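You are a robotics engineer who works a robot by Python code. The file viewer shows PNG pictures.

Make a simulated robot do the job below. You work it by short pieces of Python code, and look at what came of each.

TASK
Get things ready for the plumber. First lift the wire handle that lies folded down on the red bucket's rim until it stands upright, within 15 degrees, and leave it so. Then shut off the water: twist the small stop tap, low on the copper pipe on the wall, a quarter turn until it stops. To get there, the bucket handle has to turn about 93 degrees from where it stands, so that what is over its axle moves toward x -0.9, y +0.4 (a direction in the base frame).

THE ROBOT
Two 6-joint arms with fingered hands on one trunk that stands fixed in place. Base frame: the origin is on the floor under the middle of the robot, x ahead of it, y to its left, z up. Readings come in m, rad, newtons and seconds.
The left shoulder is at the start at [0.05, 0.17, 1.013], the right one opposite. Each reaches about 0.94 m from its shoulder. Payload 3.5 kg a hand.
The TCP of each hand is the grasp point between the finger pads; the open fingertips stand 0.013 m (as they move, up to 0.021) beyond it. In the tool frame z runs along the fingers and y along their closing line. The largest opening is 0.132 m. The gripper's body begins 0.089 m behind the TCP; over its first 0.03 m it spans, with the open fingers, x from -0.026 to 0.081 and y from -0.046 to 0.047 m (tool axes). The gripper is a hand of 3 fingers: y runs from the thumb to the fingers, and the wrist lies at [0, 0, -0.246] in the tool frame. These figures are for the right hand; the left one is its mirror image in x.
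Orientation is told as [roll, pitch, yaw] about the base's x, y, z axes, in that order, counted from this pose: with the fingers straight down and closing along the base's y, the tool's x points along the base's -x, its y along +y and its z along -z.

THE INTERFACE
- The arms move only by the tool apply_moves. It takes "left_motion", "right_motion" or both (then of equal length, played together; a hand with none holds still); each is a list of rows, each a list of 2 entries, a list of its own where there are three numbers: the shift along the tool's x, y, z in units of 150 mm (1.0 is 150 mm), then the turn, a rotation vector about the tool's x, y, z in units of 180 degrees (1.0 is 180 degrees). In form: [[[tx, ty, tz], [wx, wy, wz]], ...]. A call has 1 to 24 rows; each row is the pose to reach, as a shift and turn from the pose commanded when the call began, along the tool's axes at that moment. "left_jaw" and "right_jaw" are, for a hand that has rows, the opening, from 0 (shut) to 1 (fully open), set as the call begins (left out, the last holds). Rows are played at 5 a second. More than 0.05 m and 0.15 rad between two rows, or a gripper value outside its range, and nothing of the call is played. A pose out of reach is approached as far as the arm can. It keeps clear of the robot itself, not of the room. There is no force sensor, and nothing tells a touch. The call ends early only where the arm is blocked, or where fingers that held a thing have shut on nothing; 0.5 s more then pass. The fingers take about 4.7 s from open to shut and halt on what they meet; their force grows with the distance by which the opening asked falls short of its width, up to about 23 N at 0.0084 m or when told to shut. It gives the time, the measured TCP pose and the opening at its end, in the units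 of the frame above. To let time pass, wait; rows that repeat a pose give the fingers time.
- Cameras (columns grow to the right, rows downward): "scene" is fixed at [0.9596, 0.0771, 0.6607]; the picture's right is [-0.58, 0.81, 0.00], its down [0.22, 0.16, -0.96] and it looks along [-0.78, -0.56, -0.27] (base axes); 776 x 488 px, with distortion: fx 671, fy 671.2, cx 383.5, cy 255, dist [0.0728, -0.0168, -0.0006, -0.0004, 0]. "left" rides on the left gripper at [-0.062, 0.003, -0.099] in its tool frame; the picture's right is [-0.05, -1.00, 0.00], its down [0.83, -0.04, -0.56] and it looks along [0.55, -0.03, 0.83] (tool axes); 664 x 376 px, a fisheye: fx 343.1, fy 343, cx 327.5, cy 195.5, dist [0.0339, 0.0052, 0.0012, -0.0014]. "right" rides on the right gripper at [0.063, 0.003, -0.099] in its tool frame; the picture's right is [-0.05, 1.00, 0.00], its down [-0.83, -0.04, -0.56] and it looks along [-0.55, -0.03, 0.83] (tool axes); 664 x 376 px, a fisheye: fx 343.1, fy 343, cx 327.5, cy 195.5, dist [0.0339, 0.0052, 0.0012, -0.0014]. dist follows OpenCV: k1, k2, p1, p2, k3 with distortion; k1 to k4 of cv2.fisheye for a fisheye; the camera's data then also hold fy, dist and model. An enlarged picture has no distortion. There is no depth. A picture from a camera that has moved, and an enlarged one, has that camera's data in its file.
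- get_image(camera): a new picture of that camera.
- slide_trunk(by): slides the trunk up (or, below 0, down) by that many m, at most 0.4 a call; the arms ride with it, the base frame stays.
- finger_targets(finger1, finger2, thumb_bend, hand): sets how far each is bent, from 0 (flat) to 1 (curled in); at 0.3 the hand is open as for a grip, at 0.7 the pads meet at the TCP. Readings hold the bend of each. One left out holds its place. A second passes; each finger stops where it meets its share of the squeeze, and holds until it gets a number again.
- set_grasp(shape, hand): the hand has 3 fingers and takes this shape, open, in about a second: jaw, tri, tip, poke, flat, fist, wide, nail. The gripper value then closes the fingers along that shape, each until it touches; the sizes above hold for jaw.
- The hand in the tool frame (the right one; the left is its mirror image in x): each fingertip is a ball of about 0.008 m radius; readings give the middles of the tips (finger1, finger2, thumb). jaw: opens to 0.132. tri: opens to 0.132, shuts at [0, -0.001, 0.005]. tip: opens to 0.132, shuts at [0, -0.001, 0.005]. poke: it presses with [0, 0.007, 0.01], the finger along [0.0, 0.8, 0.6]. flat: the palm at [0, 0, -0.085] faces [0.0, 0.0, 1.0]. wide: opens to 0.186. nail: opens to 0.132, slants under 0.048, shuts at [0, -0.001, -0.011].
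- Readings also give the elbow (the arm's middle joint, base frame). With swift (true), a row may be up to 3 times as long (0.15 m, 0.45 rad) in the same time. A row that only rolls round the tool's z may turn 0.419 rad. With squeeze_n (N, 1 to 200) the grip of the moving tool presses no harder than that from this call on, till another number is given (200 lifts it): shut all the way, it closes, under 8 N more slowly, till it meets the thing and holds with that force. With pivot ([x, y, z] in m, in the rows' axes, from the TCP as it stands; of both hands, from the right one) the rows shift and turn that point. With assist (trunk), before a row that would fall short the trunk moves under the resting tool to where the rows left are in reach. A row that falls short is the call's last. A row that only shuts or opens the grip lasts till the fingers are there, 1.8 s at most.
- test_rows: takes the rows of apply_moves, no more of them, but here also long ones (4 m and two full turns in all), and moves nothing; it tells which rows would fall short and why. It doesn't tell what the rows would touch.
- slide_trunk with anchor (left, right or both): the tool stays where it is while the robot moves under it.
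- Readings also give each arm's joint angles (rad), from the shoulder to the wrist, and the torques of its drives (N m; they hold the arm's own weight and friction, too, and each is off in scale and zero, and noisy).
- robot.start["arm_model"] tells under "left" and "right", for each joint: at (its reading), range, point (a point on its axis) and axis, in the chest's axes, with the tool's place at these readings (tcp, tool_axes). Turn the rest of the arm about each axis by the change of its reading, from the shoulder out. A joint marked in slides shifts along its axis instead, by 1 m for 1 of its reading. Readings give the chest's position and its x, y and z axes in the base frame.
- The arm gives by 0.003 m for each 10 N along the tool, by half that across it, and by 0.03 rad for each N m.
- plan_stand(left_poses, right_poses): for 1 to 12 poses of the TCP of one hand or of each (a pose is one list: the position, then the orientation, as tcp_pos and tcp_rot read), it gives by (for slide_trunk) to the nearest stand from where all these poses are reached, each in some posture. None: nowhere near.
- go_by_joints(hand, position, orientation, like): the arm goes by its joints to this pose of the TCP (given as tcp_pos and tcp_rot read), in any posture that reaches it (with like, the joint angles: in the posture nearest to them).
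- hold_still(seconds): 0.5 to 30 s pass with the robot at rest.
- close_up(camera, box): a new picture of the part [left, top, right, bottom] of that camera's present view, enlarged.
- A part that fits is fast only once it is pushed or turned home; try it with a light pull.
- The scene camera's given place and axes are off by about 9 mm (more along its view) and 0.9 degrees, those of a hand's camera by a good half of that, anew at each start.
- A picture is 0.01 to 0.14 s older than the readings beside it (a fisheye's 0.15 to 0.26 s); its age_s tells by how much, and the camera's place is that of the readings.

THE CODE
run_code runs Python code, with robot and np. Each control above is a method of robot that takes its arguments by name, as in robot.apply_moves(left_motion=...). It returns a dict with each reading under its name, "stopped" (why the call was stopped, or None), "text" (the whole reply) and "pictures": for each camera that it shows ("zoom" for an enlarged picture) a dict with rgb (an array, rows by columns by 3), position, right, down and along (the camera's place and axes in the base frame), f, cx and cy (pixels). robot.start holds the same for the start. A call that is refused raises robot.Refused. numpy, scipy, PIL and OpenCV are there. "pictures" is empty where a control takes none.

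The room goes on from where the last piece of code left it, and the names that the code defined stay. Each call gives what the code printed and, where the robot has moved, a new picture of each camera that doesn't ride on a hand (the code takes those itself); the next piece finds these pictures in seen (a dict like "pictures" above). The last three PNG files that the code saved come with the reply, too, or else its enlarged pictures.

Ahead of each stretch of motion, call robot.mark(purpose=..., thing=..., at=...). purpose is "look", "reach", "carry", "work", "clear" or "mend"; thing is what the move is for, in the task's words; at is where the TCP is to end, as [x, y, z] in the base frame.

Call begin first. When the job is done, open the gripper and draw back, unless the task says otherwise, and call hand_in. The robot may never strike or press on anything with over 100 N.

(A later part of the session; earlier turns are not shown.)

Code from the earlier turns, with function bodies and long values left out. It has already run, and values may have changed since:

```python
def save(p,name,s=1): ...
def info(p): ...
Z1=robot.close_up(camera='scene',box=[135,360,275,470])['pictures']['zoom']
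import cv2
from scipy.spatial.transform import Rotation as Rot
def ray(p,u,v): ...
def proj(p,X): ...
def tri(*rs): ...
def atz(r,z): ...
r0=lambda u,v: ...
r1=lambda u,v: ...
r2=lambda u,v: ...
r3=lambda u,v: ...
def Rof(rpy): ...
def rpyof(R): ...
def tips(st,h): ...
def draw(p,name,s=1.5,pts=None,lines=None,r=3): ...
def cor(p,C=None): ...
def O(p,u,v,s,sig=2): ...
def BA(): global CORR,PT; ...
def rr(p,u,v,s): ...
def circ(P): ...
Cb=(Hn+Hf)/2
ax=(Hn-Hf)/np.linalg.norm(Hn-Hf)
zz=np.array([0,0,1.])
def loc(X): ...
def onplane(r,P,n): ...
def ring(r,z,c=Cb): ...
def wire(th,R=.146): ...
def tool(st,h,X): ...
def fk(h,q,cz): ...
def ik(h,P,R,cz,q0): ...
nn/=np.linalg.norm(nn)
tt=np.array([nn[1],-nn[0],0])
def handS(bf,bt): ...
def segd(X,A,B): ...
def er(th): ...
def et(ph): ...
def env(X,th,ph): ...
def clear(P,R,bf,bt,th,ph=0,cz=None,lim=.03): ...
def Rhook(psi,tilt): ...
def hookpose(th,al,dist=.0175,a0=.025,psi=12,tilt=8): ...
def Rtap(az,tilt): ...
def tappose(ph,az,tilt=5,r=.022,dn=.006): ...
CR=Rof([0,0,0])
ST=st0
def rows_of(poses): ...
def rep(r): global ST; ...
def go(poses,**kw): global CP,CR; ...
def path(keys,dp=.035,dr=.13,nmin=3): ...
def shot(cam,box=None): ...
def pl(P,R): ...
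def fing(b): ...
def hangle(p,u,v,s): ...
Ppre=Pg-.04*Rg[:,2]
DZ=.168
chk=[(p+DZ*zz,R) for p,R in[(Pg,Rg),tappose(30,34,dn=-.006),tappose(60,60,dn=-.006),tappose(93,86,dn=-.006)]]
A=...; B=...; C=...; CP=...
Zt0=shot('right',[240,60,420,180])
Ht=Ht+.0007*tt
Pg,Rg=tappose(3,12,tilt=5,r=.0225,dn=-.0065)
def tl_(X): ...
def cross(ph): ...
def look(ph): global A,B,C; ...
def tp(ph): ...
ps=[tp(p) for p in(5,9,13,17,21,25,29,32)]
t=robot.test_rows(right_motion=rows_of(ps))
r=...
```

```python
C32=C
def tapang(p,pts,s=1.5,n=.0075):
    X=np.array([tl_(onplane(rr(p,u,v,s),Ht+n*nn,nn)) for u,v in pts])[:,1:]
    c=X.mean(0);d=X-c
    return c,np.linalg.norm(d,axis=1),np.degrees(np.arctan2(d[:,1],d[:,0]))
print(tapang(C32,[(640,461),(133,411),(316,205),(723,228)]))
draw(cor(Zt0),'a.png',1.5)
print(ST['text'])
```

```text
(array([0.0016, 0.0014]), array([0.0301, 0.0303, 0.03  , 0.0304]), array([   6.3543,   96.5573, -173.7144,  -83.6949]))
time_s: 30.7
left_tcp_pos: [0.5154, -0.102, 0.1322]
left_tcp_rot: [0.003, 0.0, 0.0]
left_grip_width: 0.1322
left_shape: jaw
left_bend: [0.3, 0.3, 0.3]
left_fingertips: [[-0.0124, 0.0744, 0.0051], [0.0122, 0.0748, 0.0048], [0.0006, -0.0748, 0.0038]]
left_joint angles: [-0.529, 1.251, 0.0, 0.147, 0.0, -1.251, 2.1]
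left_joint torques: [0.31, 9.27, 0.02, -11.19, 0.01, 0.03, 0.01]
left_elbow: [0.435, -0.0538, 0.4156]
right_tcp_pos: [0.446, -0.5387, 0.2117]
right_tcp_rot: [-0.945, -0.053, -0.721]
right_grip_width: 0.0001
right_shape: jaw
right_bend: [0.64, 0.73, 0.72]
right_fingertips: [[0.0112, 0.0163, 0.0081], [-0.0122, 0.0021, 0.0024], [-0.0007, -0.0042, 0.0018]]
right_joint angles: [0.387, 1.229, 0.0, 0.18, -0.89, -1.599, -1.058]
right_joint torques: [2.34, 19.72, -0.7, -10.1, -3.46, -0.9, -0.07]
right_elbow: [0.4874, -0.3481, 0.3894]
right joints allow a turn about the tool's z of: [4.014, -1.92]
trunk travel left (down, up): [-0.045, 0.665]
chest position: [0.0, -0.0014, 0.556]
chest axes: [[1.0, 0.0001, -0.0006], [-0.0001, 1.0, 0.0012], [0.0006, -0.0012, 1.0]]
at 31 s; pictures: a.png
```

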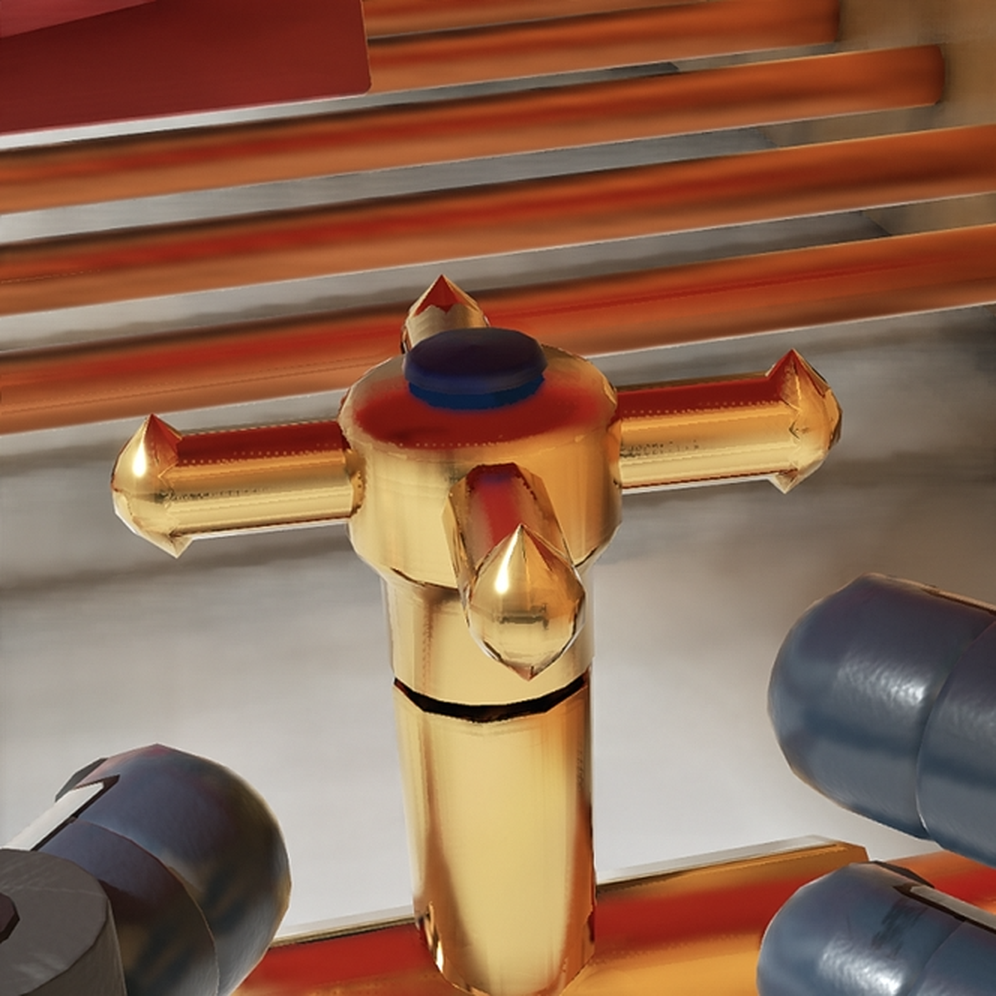

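```python
print(tapang(Zt0,[(521,524),(151,414),(442,275),(793,348)]))
def force(q,dtau,cz=.556):
    q=np.array(q,float);J=[];idx=[0,1,3,4,5,6]
    for i in idx:
        d=np.zeros(7);d[i]=1e-5;J.append((fk('right',q+d,cz)[0]-fk('right',q,cz)[0])/1e-5)
    J=np.array(J);w=1/np.array([.5,.8,3,.15,.15,.1])
    F=np.linalg.lstsq(J*w[:,None],np.array(dtau)[idx]*w,rcond=None)[0];return np.array([F@nn,F@tt,F[2]])
print(force(ST['right_joint angles'],np.array(ST['right_joint torques'])-[1.45,12.7,0,-8.5,-.85,-.37,0]))
```

```text
(array([0.004 , 0.0008]), array([0.0298, 0.0302, 0.0295, 0.0303]), array([   5.1229,   94.8239, -175.023 ,  -85.8528]))
[-2.8678 -1.3346 11.8509]
at 31 s; pictures: none, as the robot has not moved
```

```python
Pn=np.array(ST['right_tcp_pos']);Rn=Rof(ST['right_tcp_rot'])
Po=np.array([0.451,-0.5366,0.2023]);Ro=Rot.from_rotvec([.0015,.0015,.0001]).as_matrix()@Rg
Cq=dict(C32);Cq['position']=Po+Ro@Rn.T@(C32['position']-Pn)
for k in('right','down','along'):Cq[k]=Ro@Rn.T@C32[k]
print(tapang(Cq,[(509,473),(133,333),(433,175),(786,263)]))
C=shot('right',[220,80,440,260]);draw(cor(C),'a.png',1.5)
print(np.abs(cv2.GaussianBlur(C['rgb'].astype(float)-C32['rgb'],(5,5),0)).max())
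D=shot('right',[290,90,370,160]);draw(D,'b.png',1.5)
```

```text
(array([0.0058, 0.0005]), array([0.029 , 0.0294, 0.0289, 0.0294]), array([   4.8076,   94.5927, -175.2651,  -85.6387]))
9.7265625
at 31 s; pictures: a.png, b.png
```

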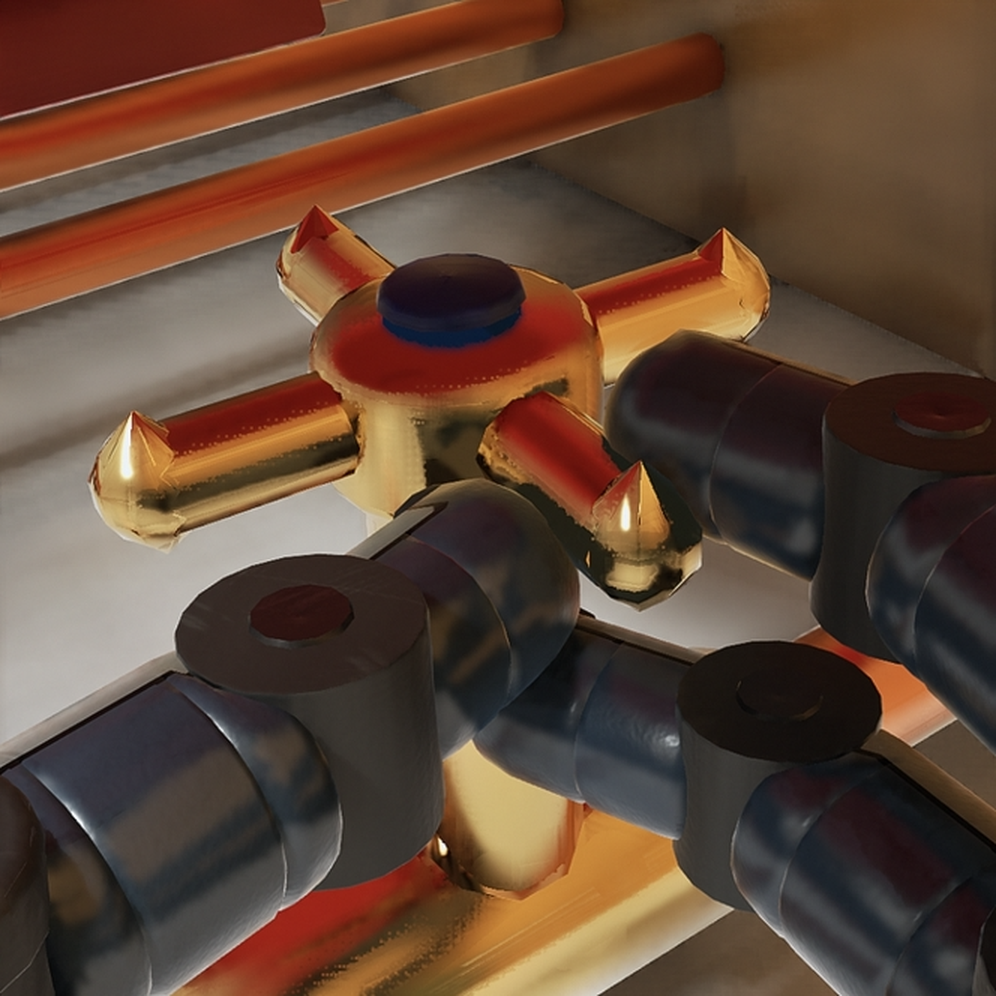

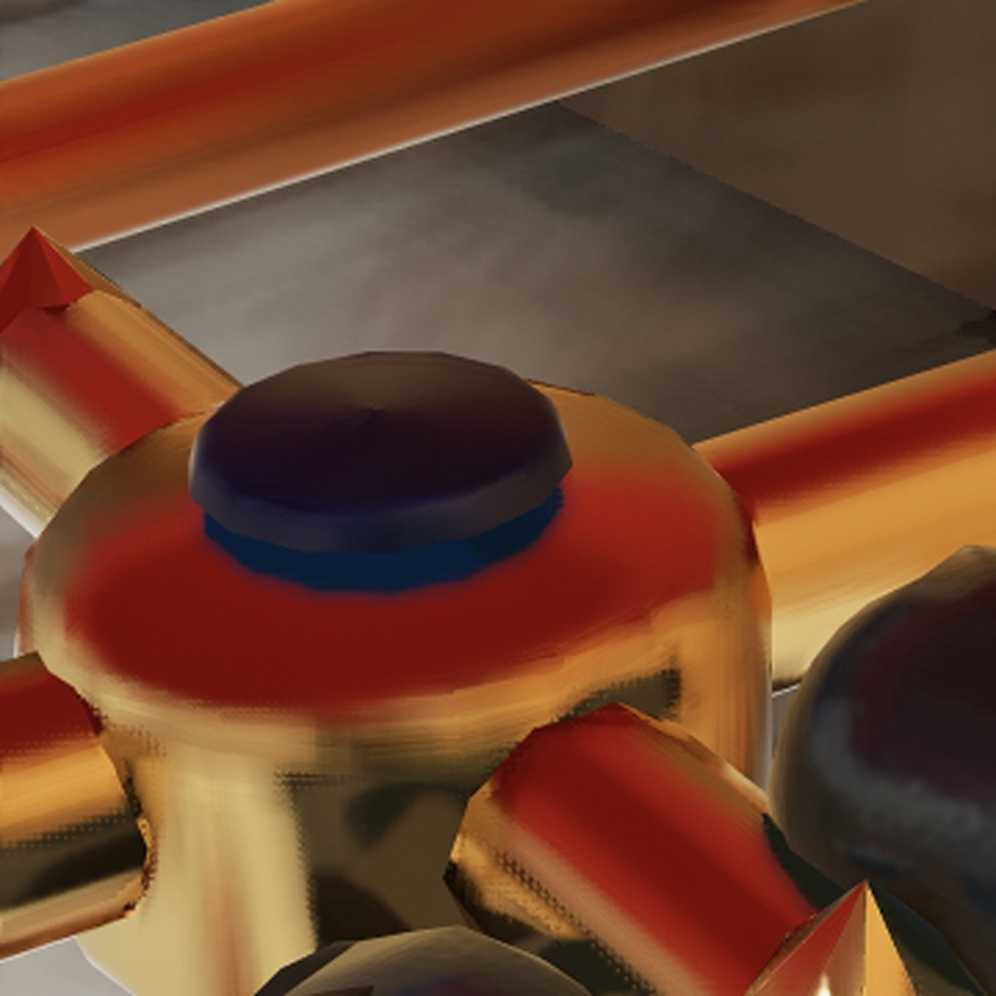

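```python
def tp(ph,az=None,dn=-.0085,r=.0225): return tappose(ph,12+(ph-3)*74/90 if az is None else az,tilt=5,r=r,dn=dn)
robot.mark(purpose='work',thing='stop tap',at=tp(95)[0].tolist())
r=go([tp(35,37),tp(39,38.5),tp(42,40)],right_jaw=0,squeeze_n=30);look(16)
print(force(ST['right_joint angles'],np.array(ST['right_joint torques'])-[1.45,12.7,0,-8.5,-.8,-.37,0]))
```

```text
stopped None t 31.6
pos [0.4452, -0.5396, 0.2138] err [-0.0014  0.0022 -0.0041] roterr [-0.002   0.0045 -0.0027]
right_grip_width 0.0001
right_bend [0.64, 0.73, 0.74]
right_fingertips [[0.0112, 0.0163, 0.0081], [-0.0122, 0.0021, 0.0024], [-0.0005, -0.0016, 0.0017]]
right_joint angles [0.407, 1.251, 0.0, 0.171, -0.836, -1.569, -1.082]
right_joint torques [3.59, 22.11, -0.51, -6.55, -4.67, -0.3, -0.07]
chest position [0.0, -0.0014, 0.556]
[array([ 0.005 ,  0.0249, -0.0045]), array([-0.0179,  0.0217,  0.0113]), array([-0.0061,  0.0191,  0.014 ])]
[-7.1431 -3.6309 14.8322]
at 32 s; pictures: scene, a.png, b.png, c.png
```

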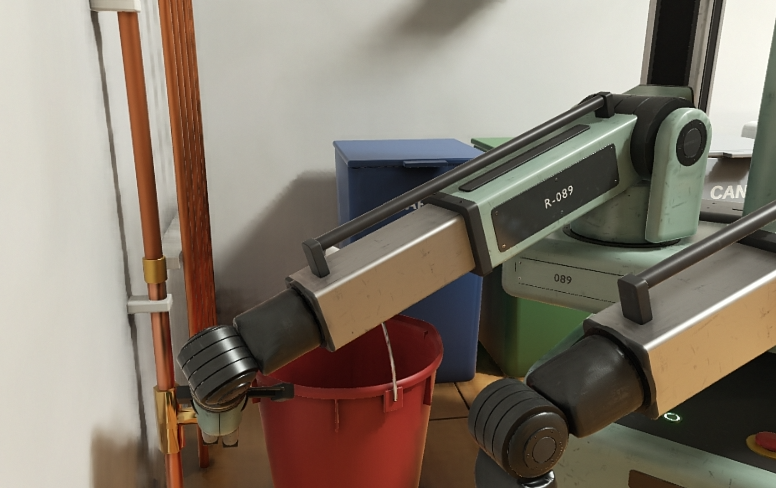

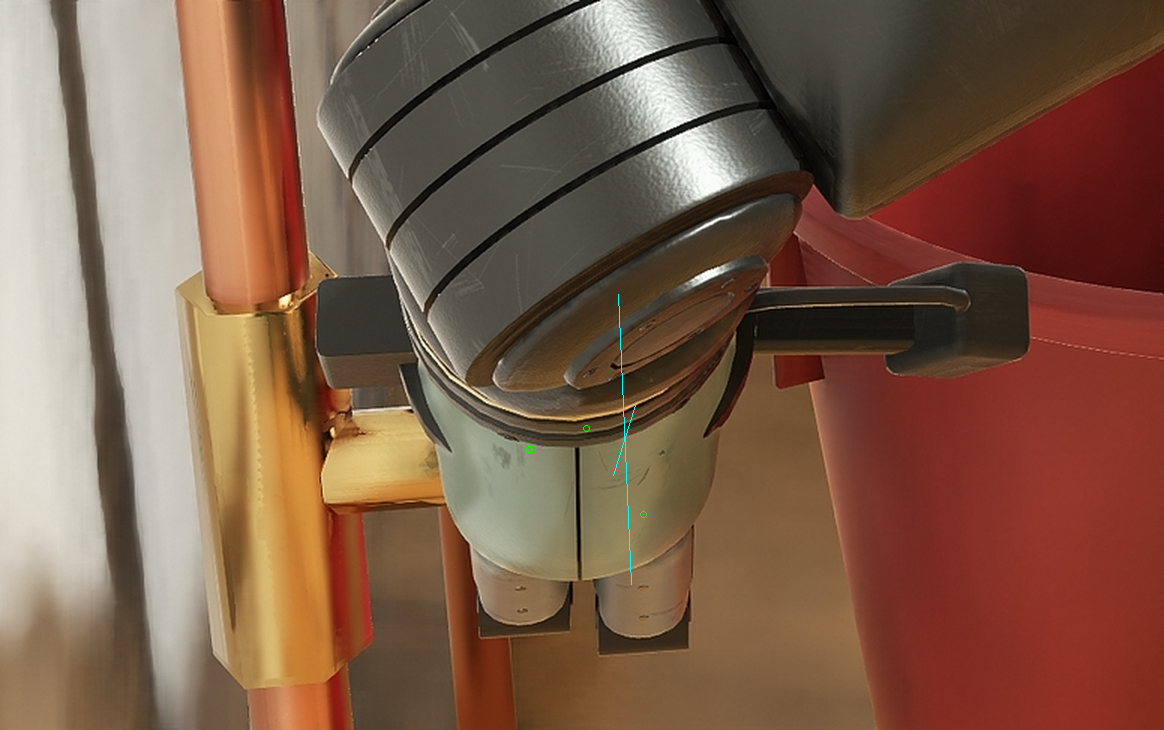

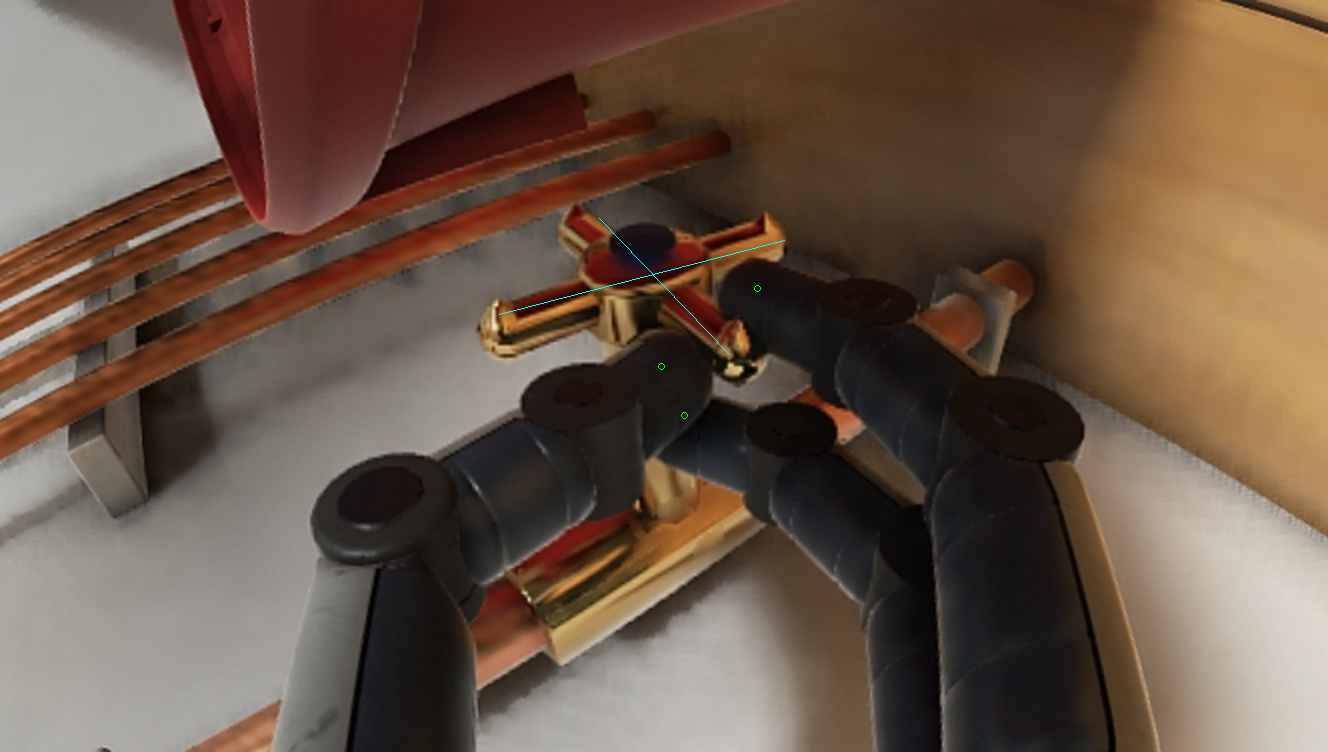

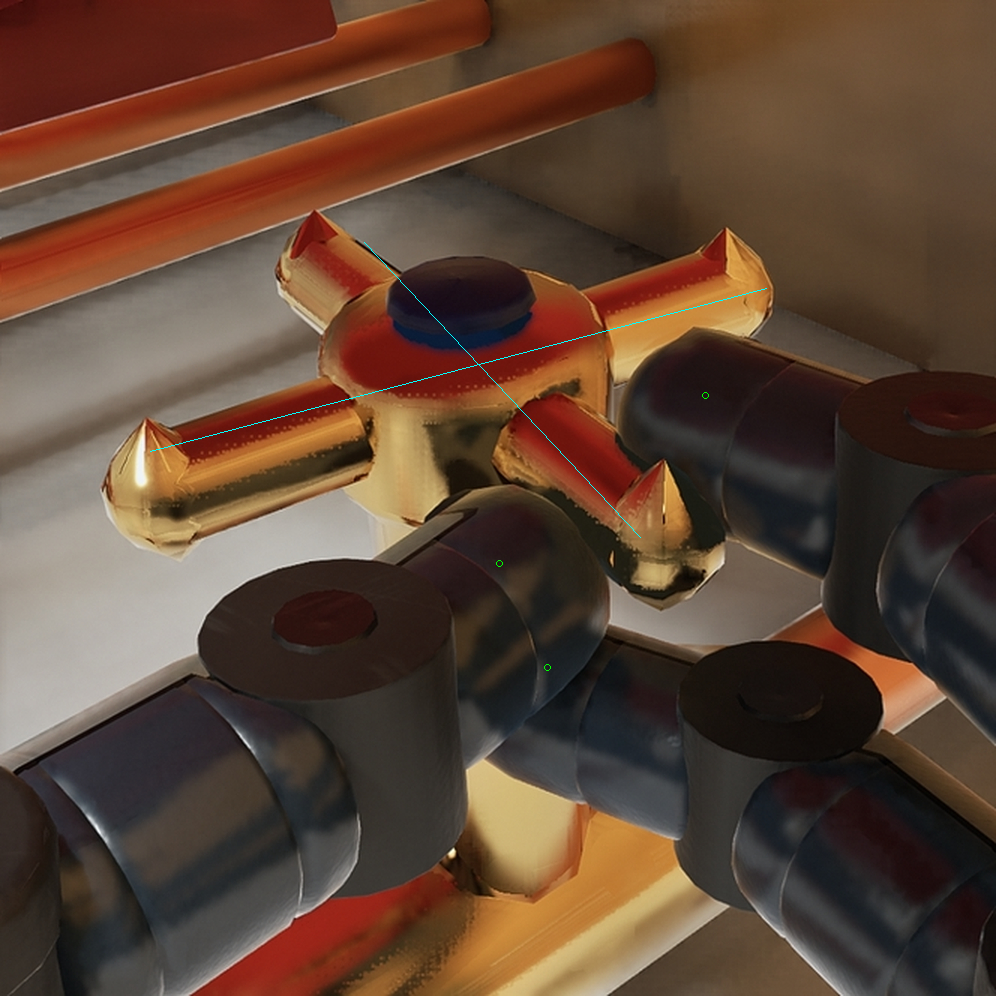

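```python
C42=C
print(tapang(C42,[(666,460),(146,417),(315,210),(727,227)]))
```

```text
(array([0.0027, 0.0036]), array([0.03  , 0.0301, 0.0297, 0.0302]), array([   8.1626,   98.958 , -171.9745,  -81.7194]))
at 32 s; pictures: none, as the robot has not moved
```

```python
r=go([tp(45.5,42.5),tp(49,45),tp(52,47)]);look(18)
print(force(ST['right_joint angles'],np.array(ST['right_joint torques'])-[1.45,12.7,0,-8.5,-.7,-.37,0]))
```

```text
stopped None t 32.6
pos [0.4443, -0.5413, 0.2163] err [-0.      0.0028 -0.0047] roterr [-0.002   0.0002 -0.0052]
right_grip_width 0.0001
right_bend [0.64, 0.73, 0.74]
right_fingertips [[0.0114, 0.0169, 0.0079], [-0.0122, 0.0021, 0.0024], [-0.0005, -0.0016, 0.0017]]
right_joint angles [0.447, 1.29, 0.0, 0.155, -0.735, -1.513, -1.124]
right_joint torques [4.95, 21.9, -0.76, -6.23, -4.72, -0.08, -0.07]
chest position [0.0, -0.0014, 0.5561]
[array([ 0.0045,  0.0259, -0.0017]), array([-0.0184,  0.0201,  0.0139]), array([-0.0067,  0.0173,  0.0162])]
[-7.592  -6.141  14.3507]
at 33 s; pictures: scene, a.png, b.png, c.png
```

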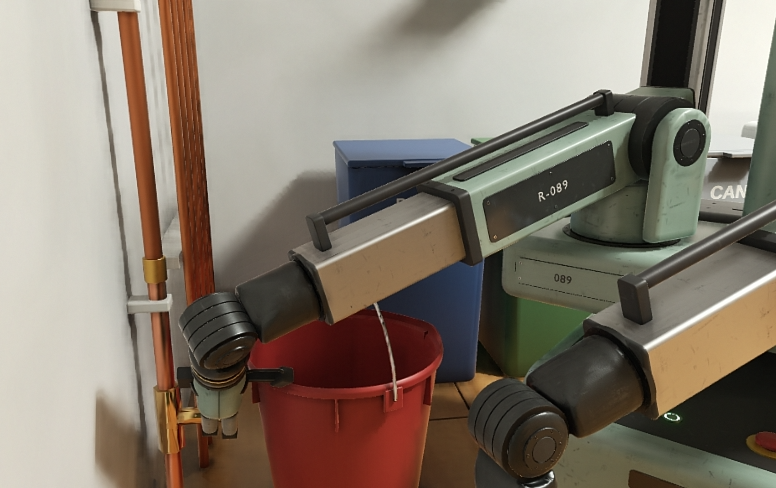

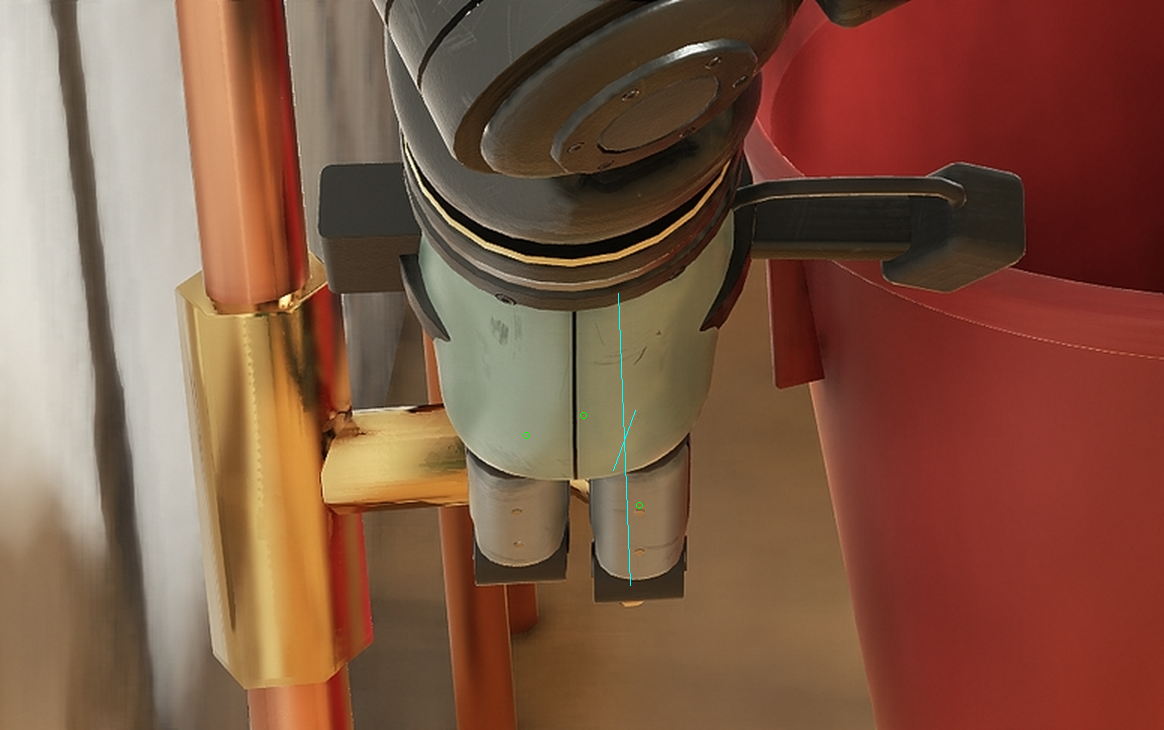

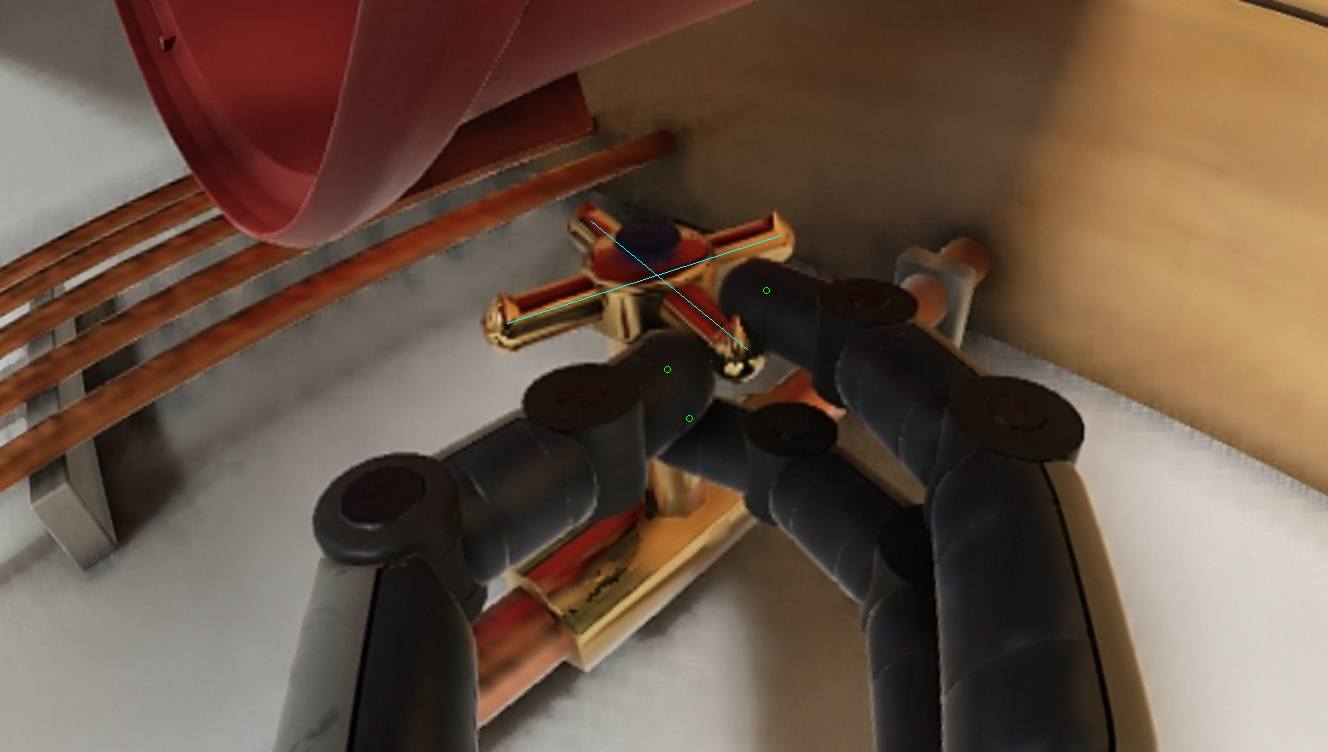

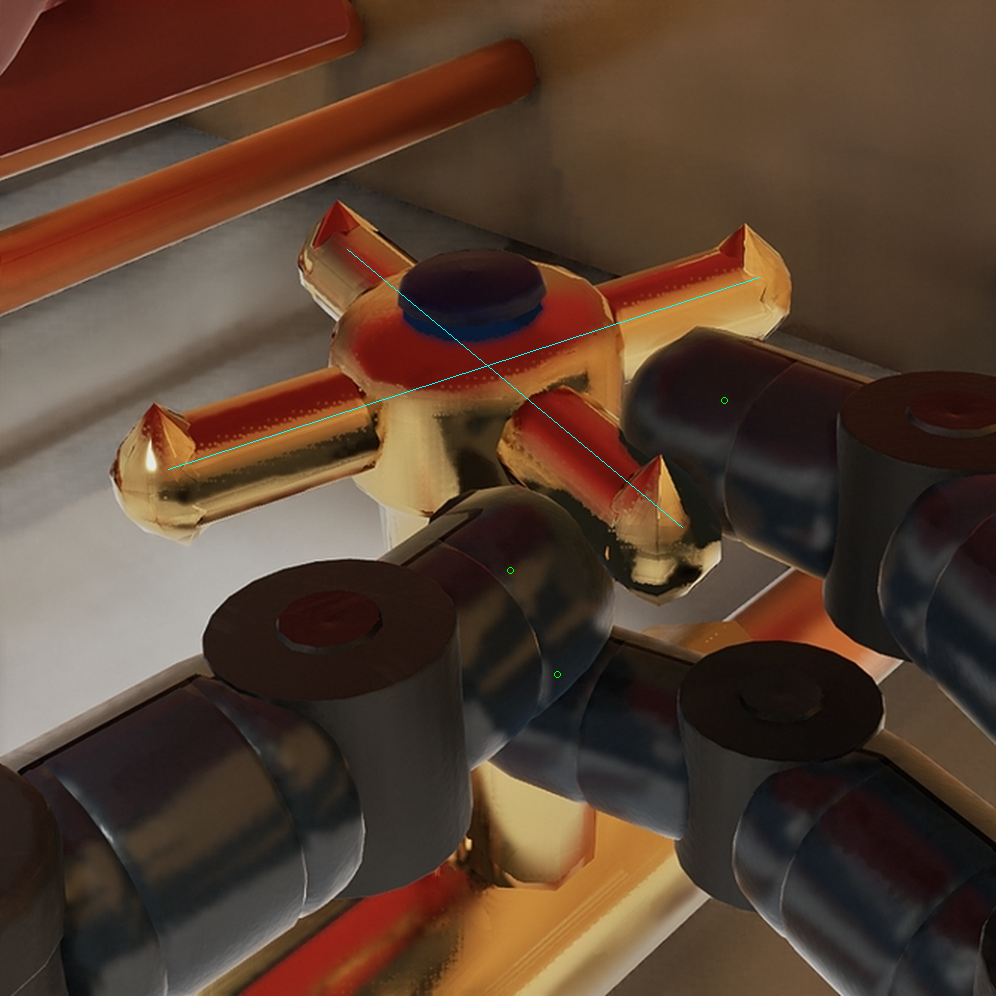

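```python
print(tapang(C,[(660,454),(154,402),(338,200),(746,224)]))
ctool=np.array([.0055,.0077,.0048]);Pc0=CP+CR@ctool;Rc0=CR.copy();PH0=18.
print(tl_(Pc0))
axr=np.cross(tt,zz)
def tp2(ph,rate=.74):
    d=np.radians(ph-PH0);R=Rot.from_rotvec(axr*d*rate).as_matrix()@Rc0
    return Ht+Rot.from_rotvec(axr*d).apply(Pc0-Ht)-R@ctool,R
for p in(18,30,45,60,70,80,90,95,100,105): 
    P,R=tp2(p);print(p,round(47+(p-18)*.74),{k:v for k,v in clear(P,R,.66,.74,np.pi/2,np.radians(p),.556,.05).items() if k not in('arms',)})
```

```text
(array([0.0011, 0.0024]), array([0.03  , 0.0302, 0.0299, 0.0302]), array([  18.2665,  108.802 , -161.7976,  -71.4142]))
[-0.003   0.0197  0.0119]
18 47 {'rim': (0.0205, 'cam'), 'bwall': (0.0392, 'cam'), 'pipe': (0.0392, 'f22'), 'stem': (0.0037, 'f12')}
30 56 {'rim': (0.0237, 'cam'), 'bwall': (0.0408, 'th1'), 'pipe': (0.0383, 'f22'), 'clamp': (0.0485, 'palm'), 'stem': (0.0034, 'f12')}
45 67 {'rim': (0.0235, 'th1'), 'bwall': (0.0376, 'th1'), 'pipe': (0.0369, 'f22'), 'clamp': (0.033, 'palm'), 'stem': (0.0031, 'f12')}
60 78 {'rim': (0.0201, 'th1'), 'bwall': (0.0344, 'th1'), 'pipe': (0.0242, 'box'), 'clamp': (0.0148, 'box'), 'stem': (0.0027, 'f12')}
70 85 {'rim': (0.0182, 'th0'), 'bwall': (0.0325, 'th1'), 'grip': (0.0485, 'arm'), 'pipe': (0.0182, 'box'), 'clamp': (0.0084, 'box'), 'stem': (0.0024, 'f12')}
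80 93 {'rim': (0.0167, 'th0'), 'bwall': (0.0309, 'th1'), 'grip': (0.0441, 'arm'), 'pipe': (0.0208, 'box'), 'clamp': (0.0111, 'box'), 'stem': (0.0022, 'f12')}
90 100 {'rim': (0.0165, 'th0'), 'bwall': (0.0297, 'th0'), 'grip': (0.0389, 'arm'), 'wire': (0.0466, 'arm'), 'pipe': (0.0306, 'box'), 'clamp': (0.0215, 'box'), 'stem': (0.002, 'f12')}
95 104 {'rim': (0.016, 'th0'), 'bwall': (0.0292, 'th0'), 'grip': (0.0352, 'arm'), 'wire': (0.0429, 'arm'), 'pipe': (0.034, 'f21'), 'clamp': (0.0285, 'box'), 'stem': (0.0018, 'f12')}
100 108 {'rim': (0.0163, 'th0'), 'bwall': (0.0291, 'th0'), 'grip': (0.0309, 'arm'), 'wire': (0.0391, 'arm'), 'pipe': (0.0336, 'f21'), 'clamp': (0.0341, 'palm'), 'stem': (0.0017, 'f12')}
105 111 {'rim': (0.0157, 'f11'), 'bwall': (0.0295, 'f11'), 'grip': (0.0253, 'arm'), 'wire': (0.0352, 'arm'), 'pipe': (0.0333, 'f21'), 'clamp': (0.0386, 'palm'), 'stem': (0.0016, 'f12')}
at 33 s; pictures: none, as the robot has not moved
```

```python
ps=[tp2(p) for p in(20.5,25,30,35,40,45,50,55,60,65,70,73.5,75)]
t=robot.test_rows(right_motion=rows_of(ps+[tp2(90),tp2(105)]));print(t['text'])
if 'short' not in t['text']:
    robot.mark(purpose='work',thing='stop tap',at=tp2(96)[0].tolist())
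    r=go(ps);look(75)
    print(force(ST['right_joint angles'],np.array(ST['right_joint torques'])-[1.6,12,0,-5.5,-.2,-.1,0]))
```

```text
every row is in reach
right fingertips at the last pose, as now bent (base frame): [[0.423, -0.549, 0.22], [0.427, -0.578, 0.222], [0.417, -0.571, 0.221]]
stopped None t 35.4
pos [0.4293, -0.5543, 0.2279] err [ 0.0024  0.0071 -0.0005] roterr [ 0.0018 -0.0015  0.0014]
right_grip_width 0.0001
right_bend [0.63, 0.73, 0.75]
right_fingertips [[0.011, 0.0171, 0.0078], [-0.0122, 0.0021, 0.0024], [-0.0001, 0.0001, -0.0005]]
right_joint angles [0.787, 1.412, 0.0, 0.106, -0.014, -1.325, -1.567]
right_joint torques [11.01, 15.35, -0.64, 1.46, -4.44, 1.24, -0.06]
chest position [-0.0002, -0.0011, 0.5561]
[array([0.0055, 0.0167, 0.019 ]), array([-0.0171,  0.0019,  0.0265]), array([-0.0048, -0.0001,  0.0284])]
[ -5.4356 -17.5933   2.8181]
at 35 s; pictures: scene, a.png, b.png, c.png
```

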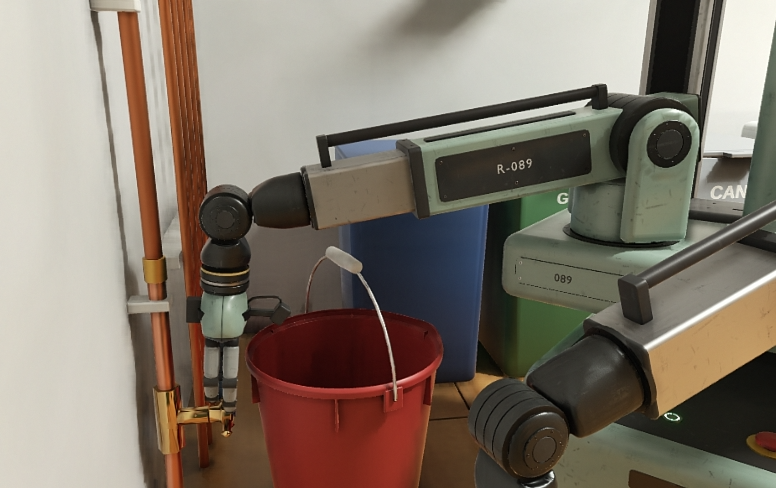

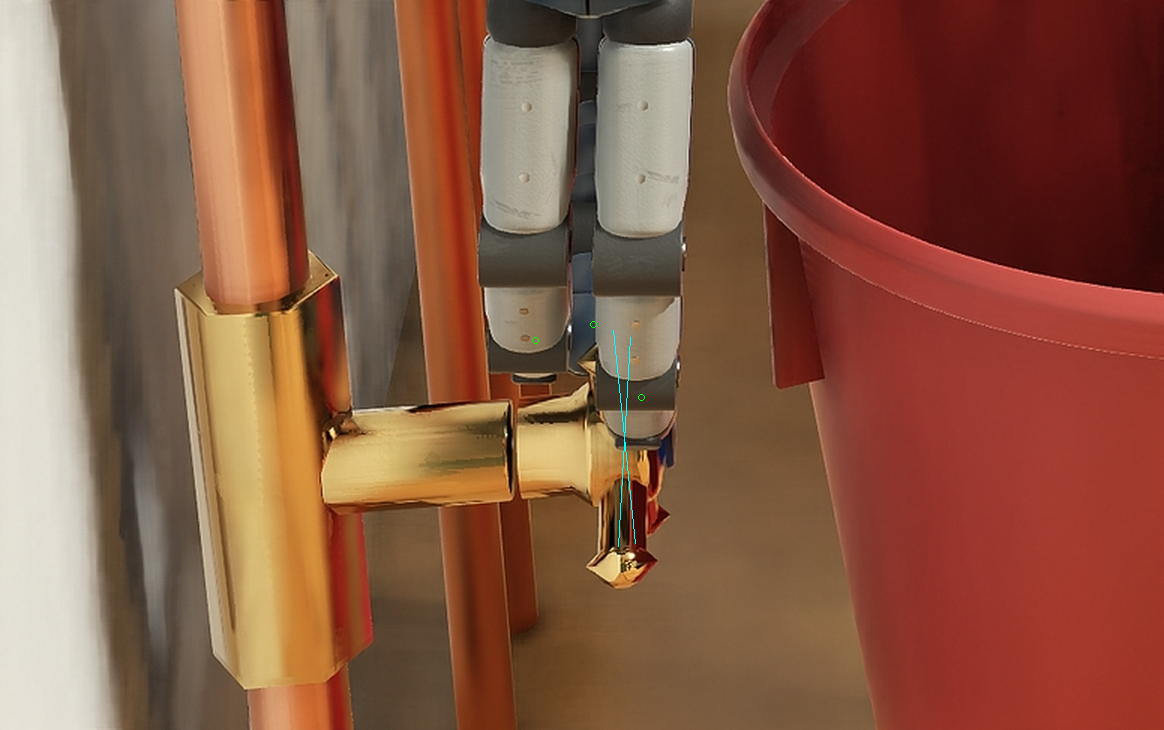

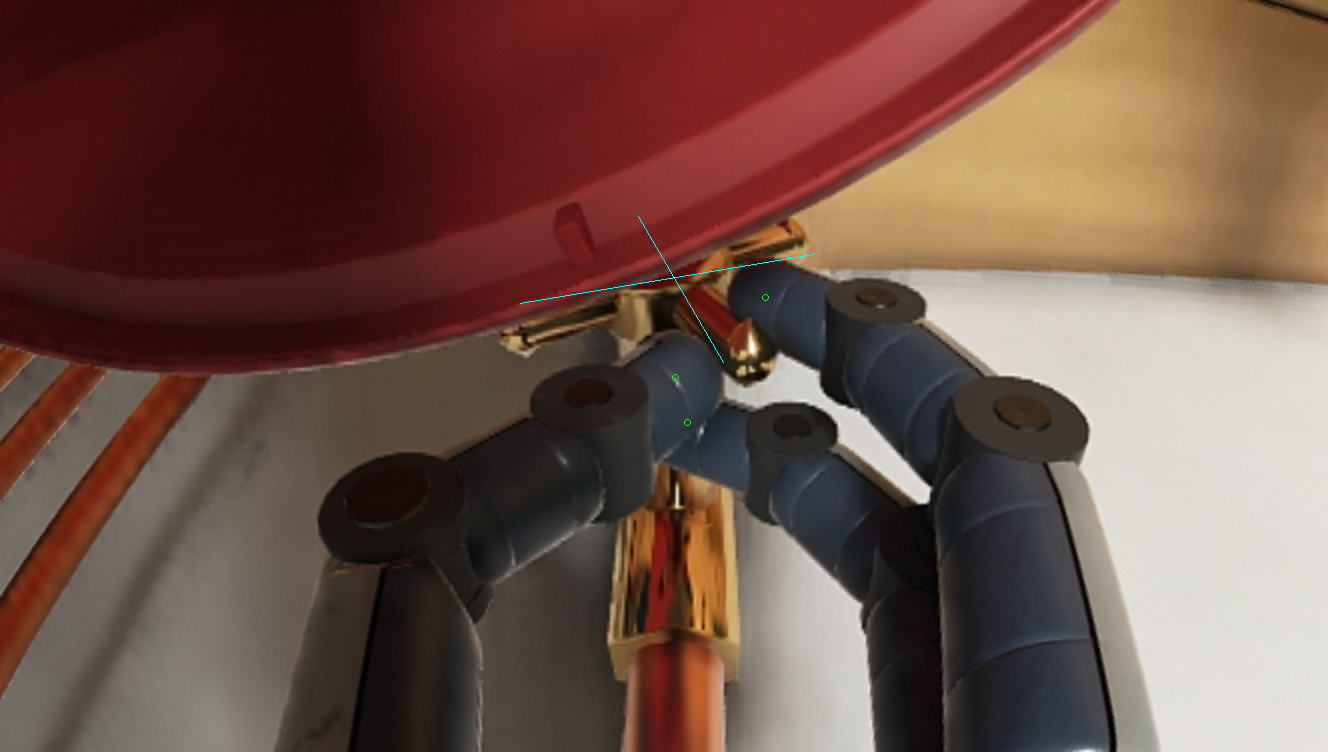

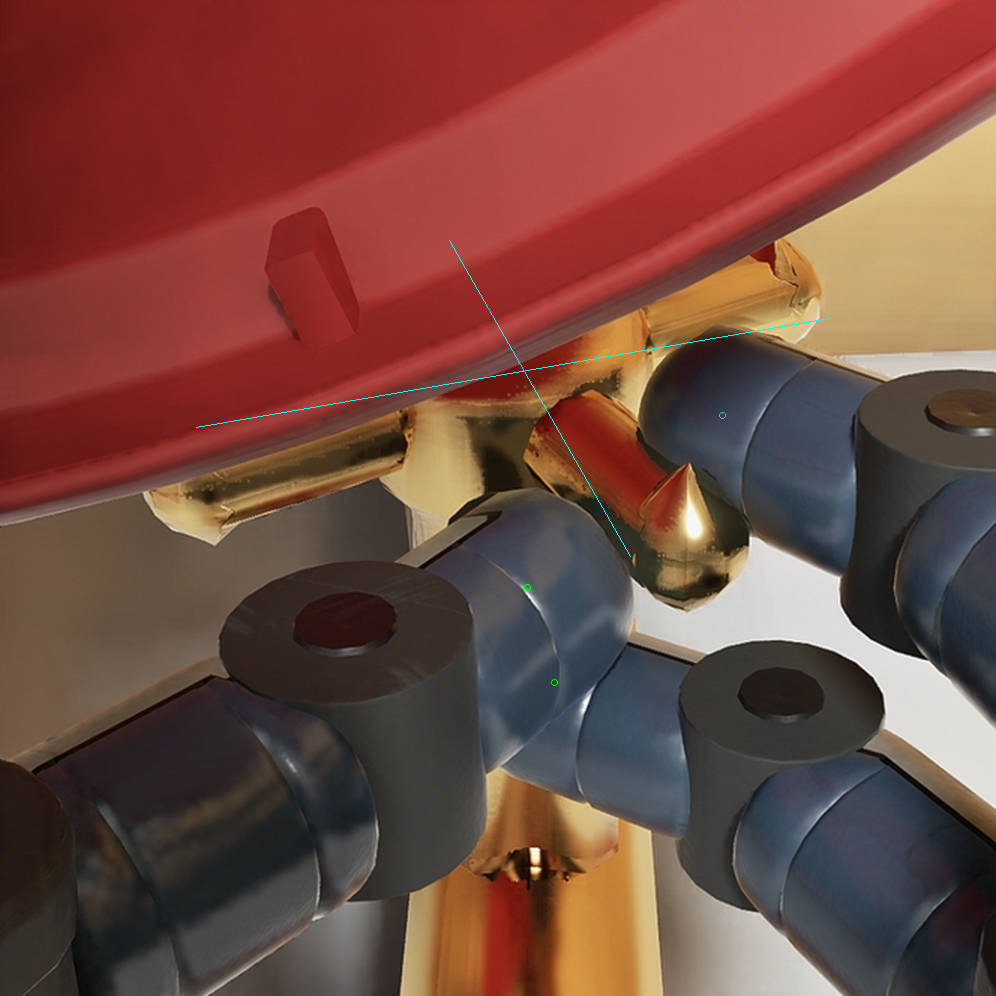

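```python
def sang(p,u,v,s=1.5,lo=-60,hi=60):
    o,d=rr(p,u,v,s);return min((round(float(np.linalg.norm(np.cross(Ht+.0305*et(np.radians(a))-o,d))),5),a) for a in np.arange(lo,hi,.1))
print('start',sang(Z1,718,415),'now',sang(A,622,567))
print(tapang(C,[(690,463)]))
def armclear(P,R):
    W=P-.246*R[:,2];Sh=np.array([.05,-.17,.556]);return segd(np.r_[wire(np.pi/2,.147),[Cb+.155*zz+a*ax for a in(-.04,0,.04)]],Sh,W).min()
for p in(75,95,105,110,115,120): print(p,armclear(*tp2(p)),tl_(tp2(p)[0]))
```

```text
start (0.00013, np.float64(4.600000000000918)) now (0.00011, np.float64(-32.0999999999996))
(array([0.013 , 0.0291]), array([0.]), array([0.]))
75 0.10032231181476364 [-0.0081 -0.0069  0.0284]
95 0.08969783035622873 [-0.0081 -0.0159  0.0251]
105 0.078176654751625 [-0.0081 -0.02    0.0223]
110 0.0722559143152645 [-0.0081 -0.0218  0.0207]
115 0.06763416660524274 [-0.0081 -0.0235  0.019 ]
120 0.06448552839589294 [-0.0081 -0.0251  0.0171]
at 35 s; pictures: none, as the robot has not moved
```

```python
Pc0=CP+CR@ctool;Rc0=CR.copy();PH0=61.
ps=[tp2(p,.55) for p in(63.5,68,73,78,83,88,92.5,95)]
t=robot.test_rows(right_motion=rows_of(ps+[tp2(110,.5)]));print(t['text'])
for p in ps[3::2]: print(armclear(*p),clear(*p,.64,.75,np.pi/2,np.radians(95),.556,.03))
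if 'short' not in t['text']:
    robot.mark(purpose='work',thing='stop tap',at=ps[-1][0].tolist())
    r=go(ps);look(95)
    print(force(ST['right_joint angles'],np.array(ST['right_joint torques'])-[1.6,12,0,-5.5,.1,-.1,0]))
```

```text
every row is in reach
right fingertips at the last pose, as now bent (base frame): [[0.419, -0.553, 0.216], [0.423, -0.582, 0.217], [0.413, -0.575, 0.217]]
0.09504235708321263 {'rim': (0.0167, 'th0'), 'bwall': (0.0299, 'th1'), 'pipe': (0.0289, 'box'), 'clamp': (0.0196, 'box'), 'stem': (0.0012, 'f12'), 'arms': (-0.0075, 'f12')}
0.08898533854900004 {'rim': (0.0161, 'th0'), 'bwall': (0.0292, 'th0'), 'stem': (0.0005, 'f12'), 'arms': (-0.0096, 'f12')}
0.08308638809728654 {'rim': (0.0165, 'th0'), 'bwall': (0.0294, 'th0'), 'grip': (0.0293, 'arm'), 'stem': (0.0, 'f12'), 'arms': (-0.0092, 'f12')}
stopped None t 37.3
pos [0.4192, -0.5641, 0.2243] err [0.0025 0.0073 0.0022] roterr [ 0.0041 -0.0014  0.0057]
right_grip_width 0.0001
right_bend [0.62, 0.73, 0.75]
right_fingertips [[0.0124, 0.0204, 0.0087], [-0.0122, 0.0021, 0.0024], [-0.0006, 0.0013, 0.0]]
right_joint angles [0.963, 1.386, 0.0, 0.117, 0.332, -1.367, -1.799]
right_joint torques [11.95, 13.62, -0.63, 9.89, -3.98, 2.98, 0.02]
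chest position [-0.0004, -0.0009, 0.5561]
[array([0.0071, 0.008 , 0.0214]), array([-0.017 , -0.0118,  0.0237]), array([-0.0052, -0.0131,  0.0248])]
[ -8.4159 -19.0969  -4.0691]
at 37 s; pictures: scene, a.png, b.png, c.png
```

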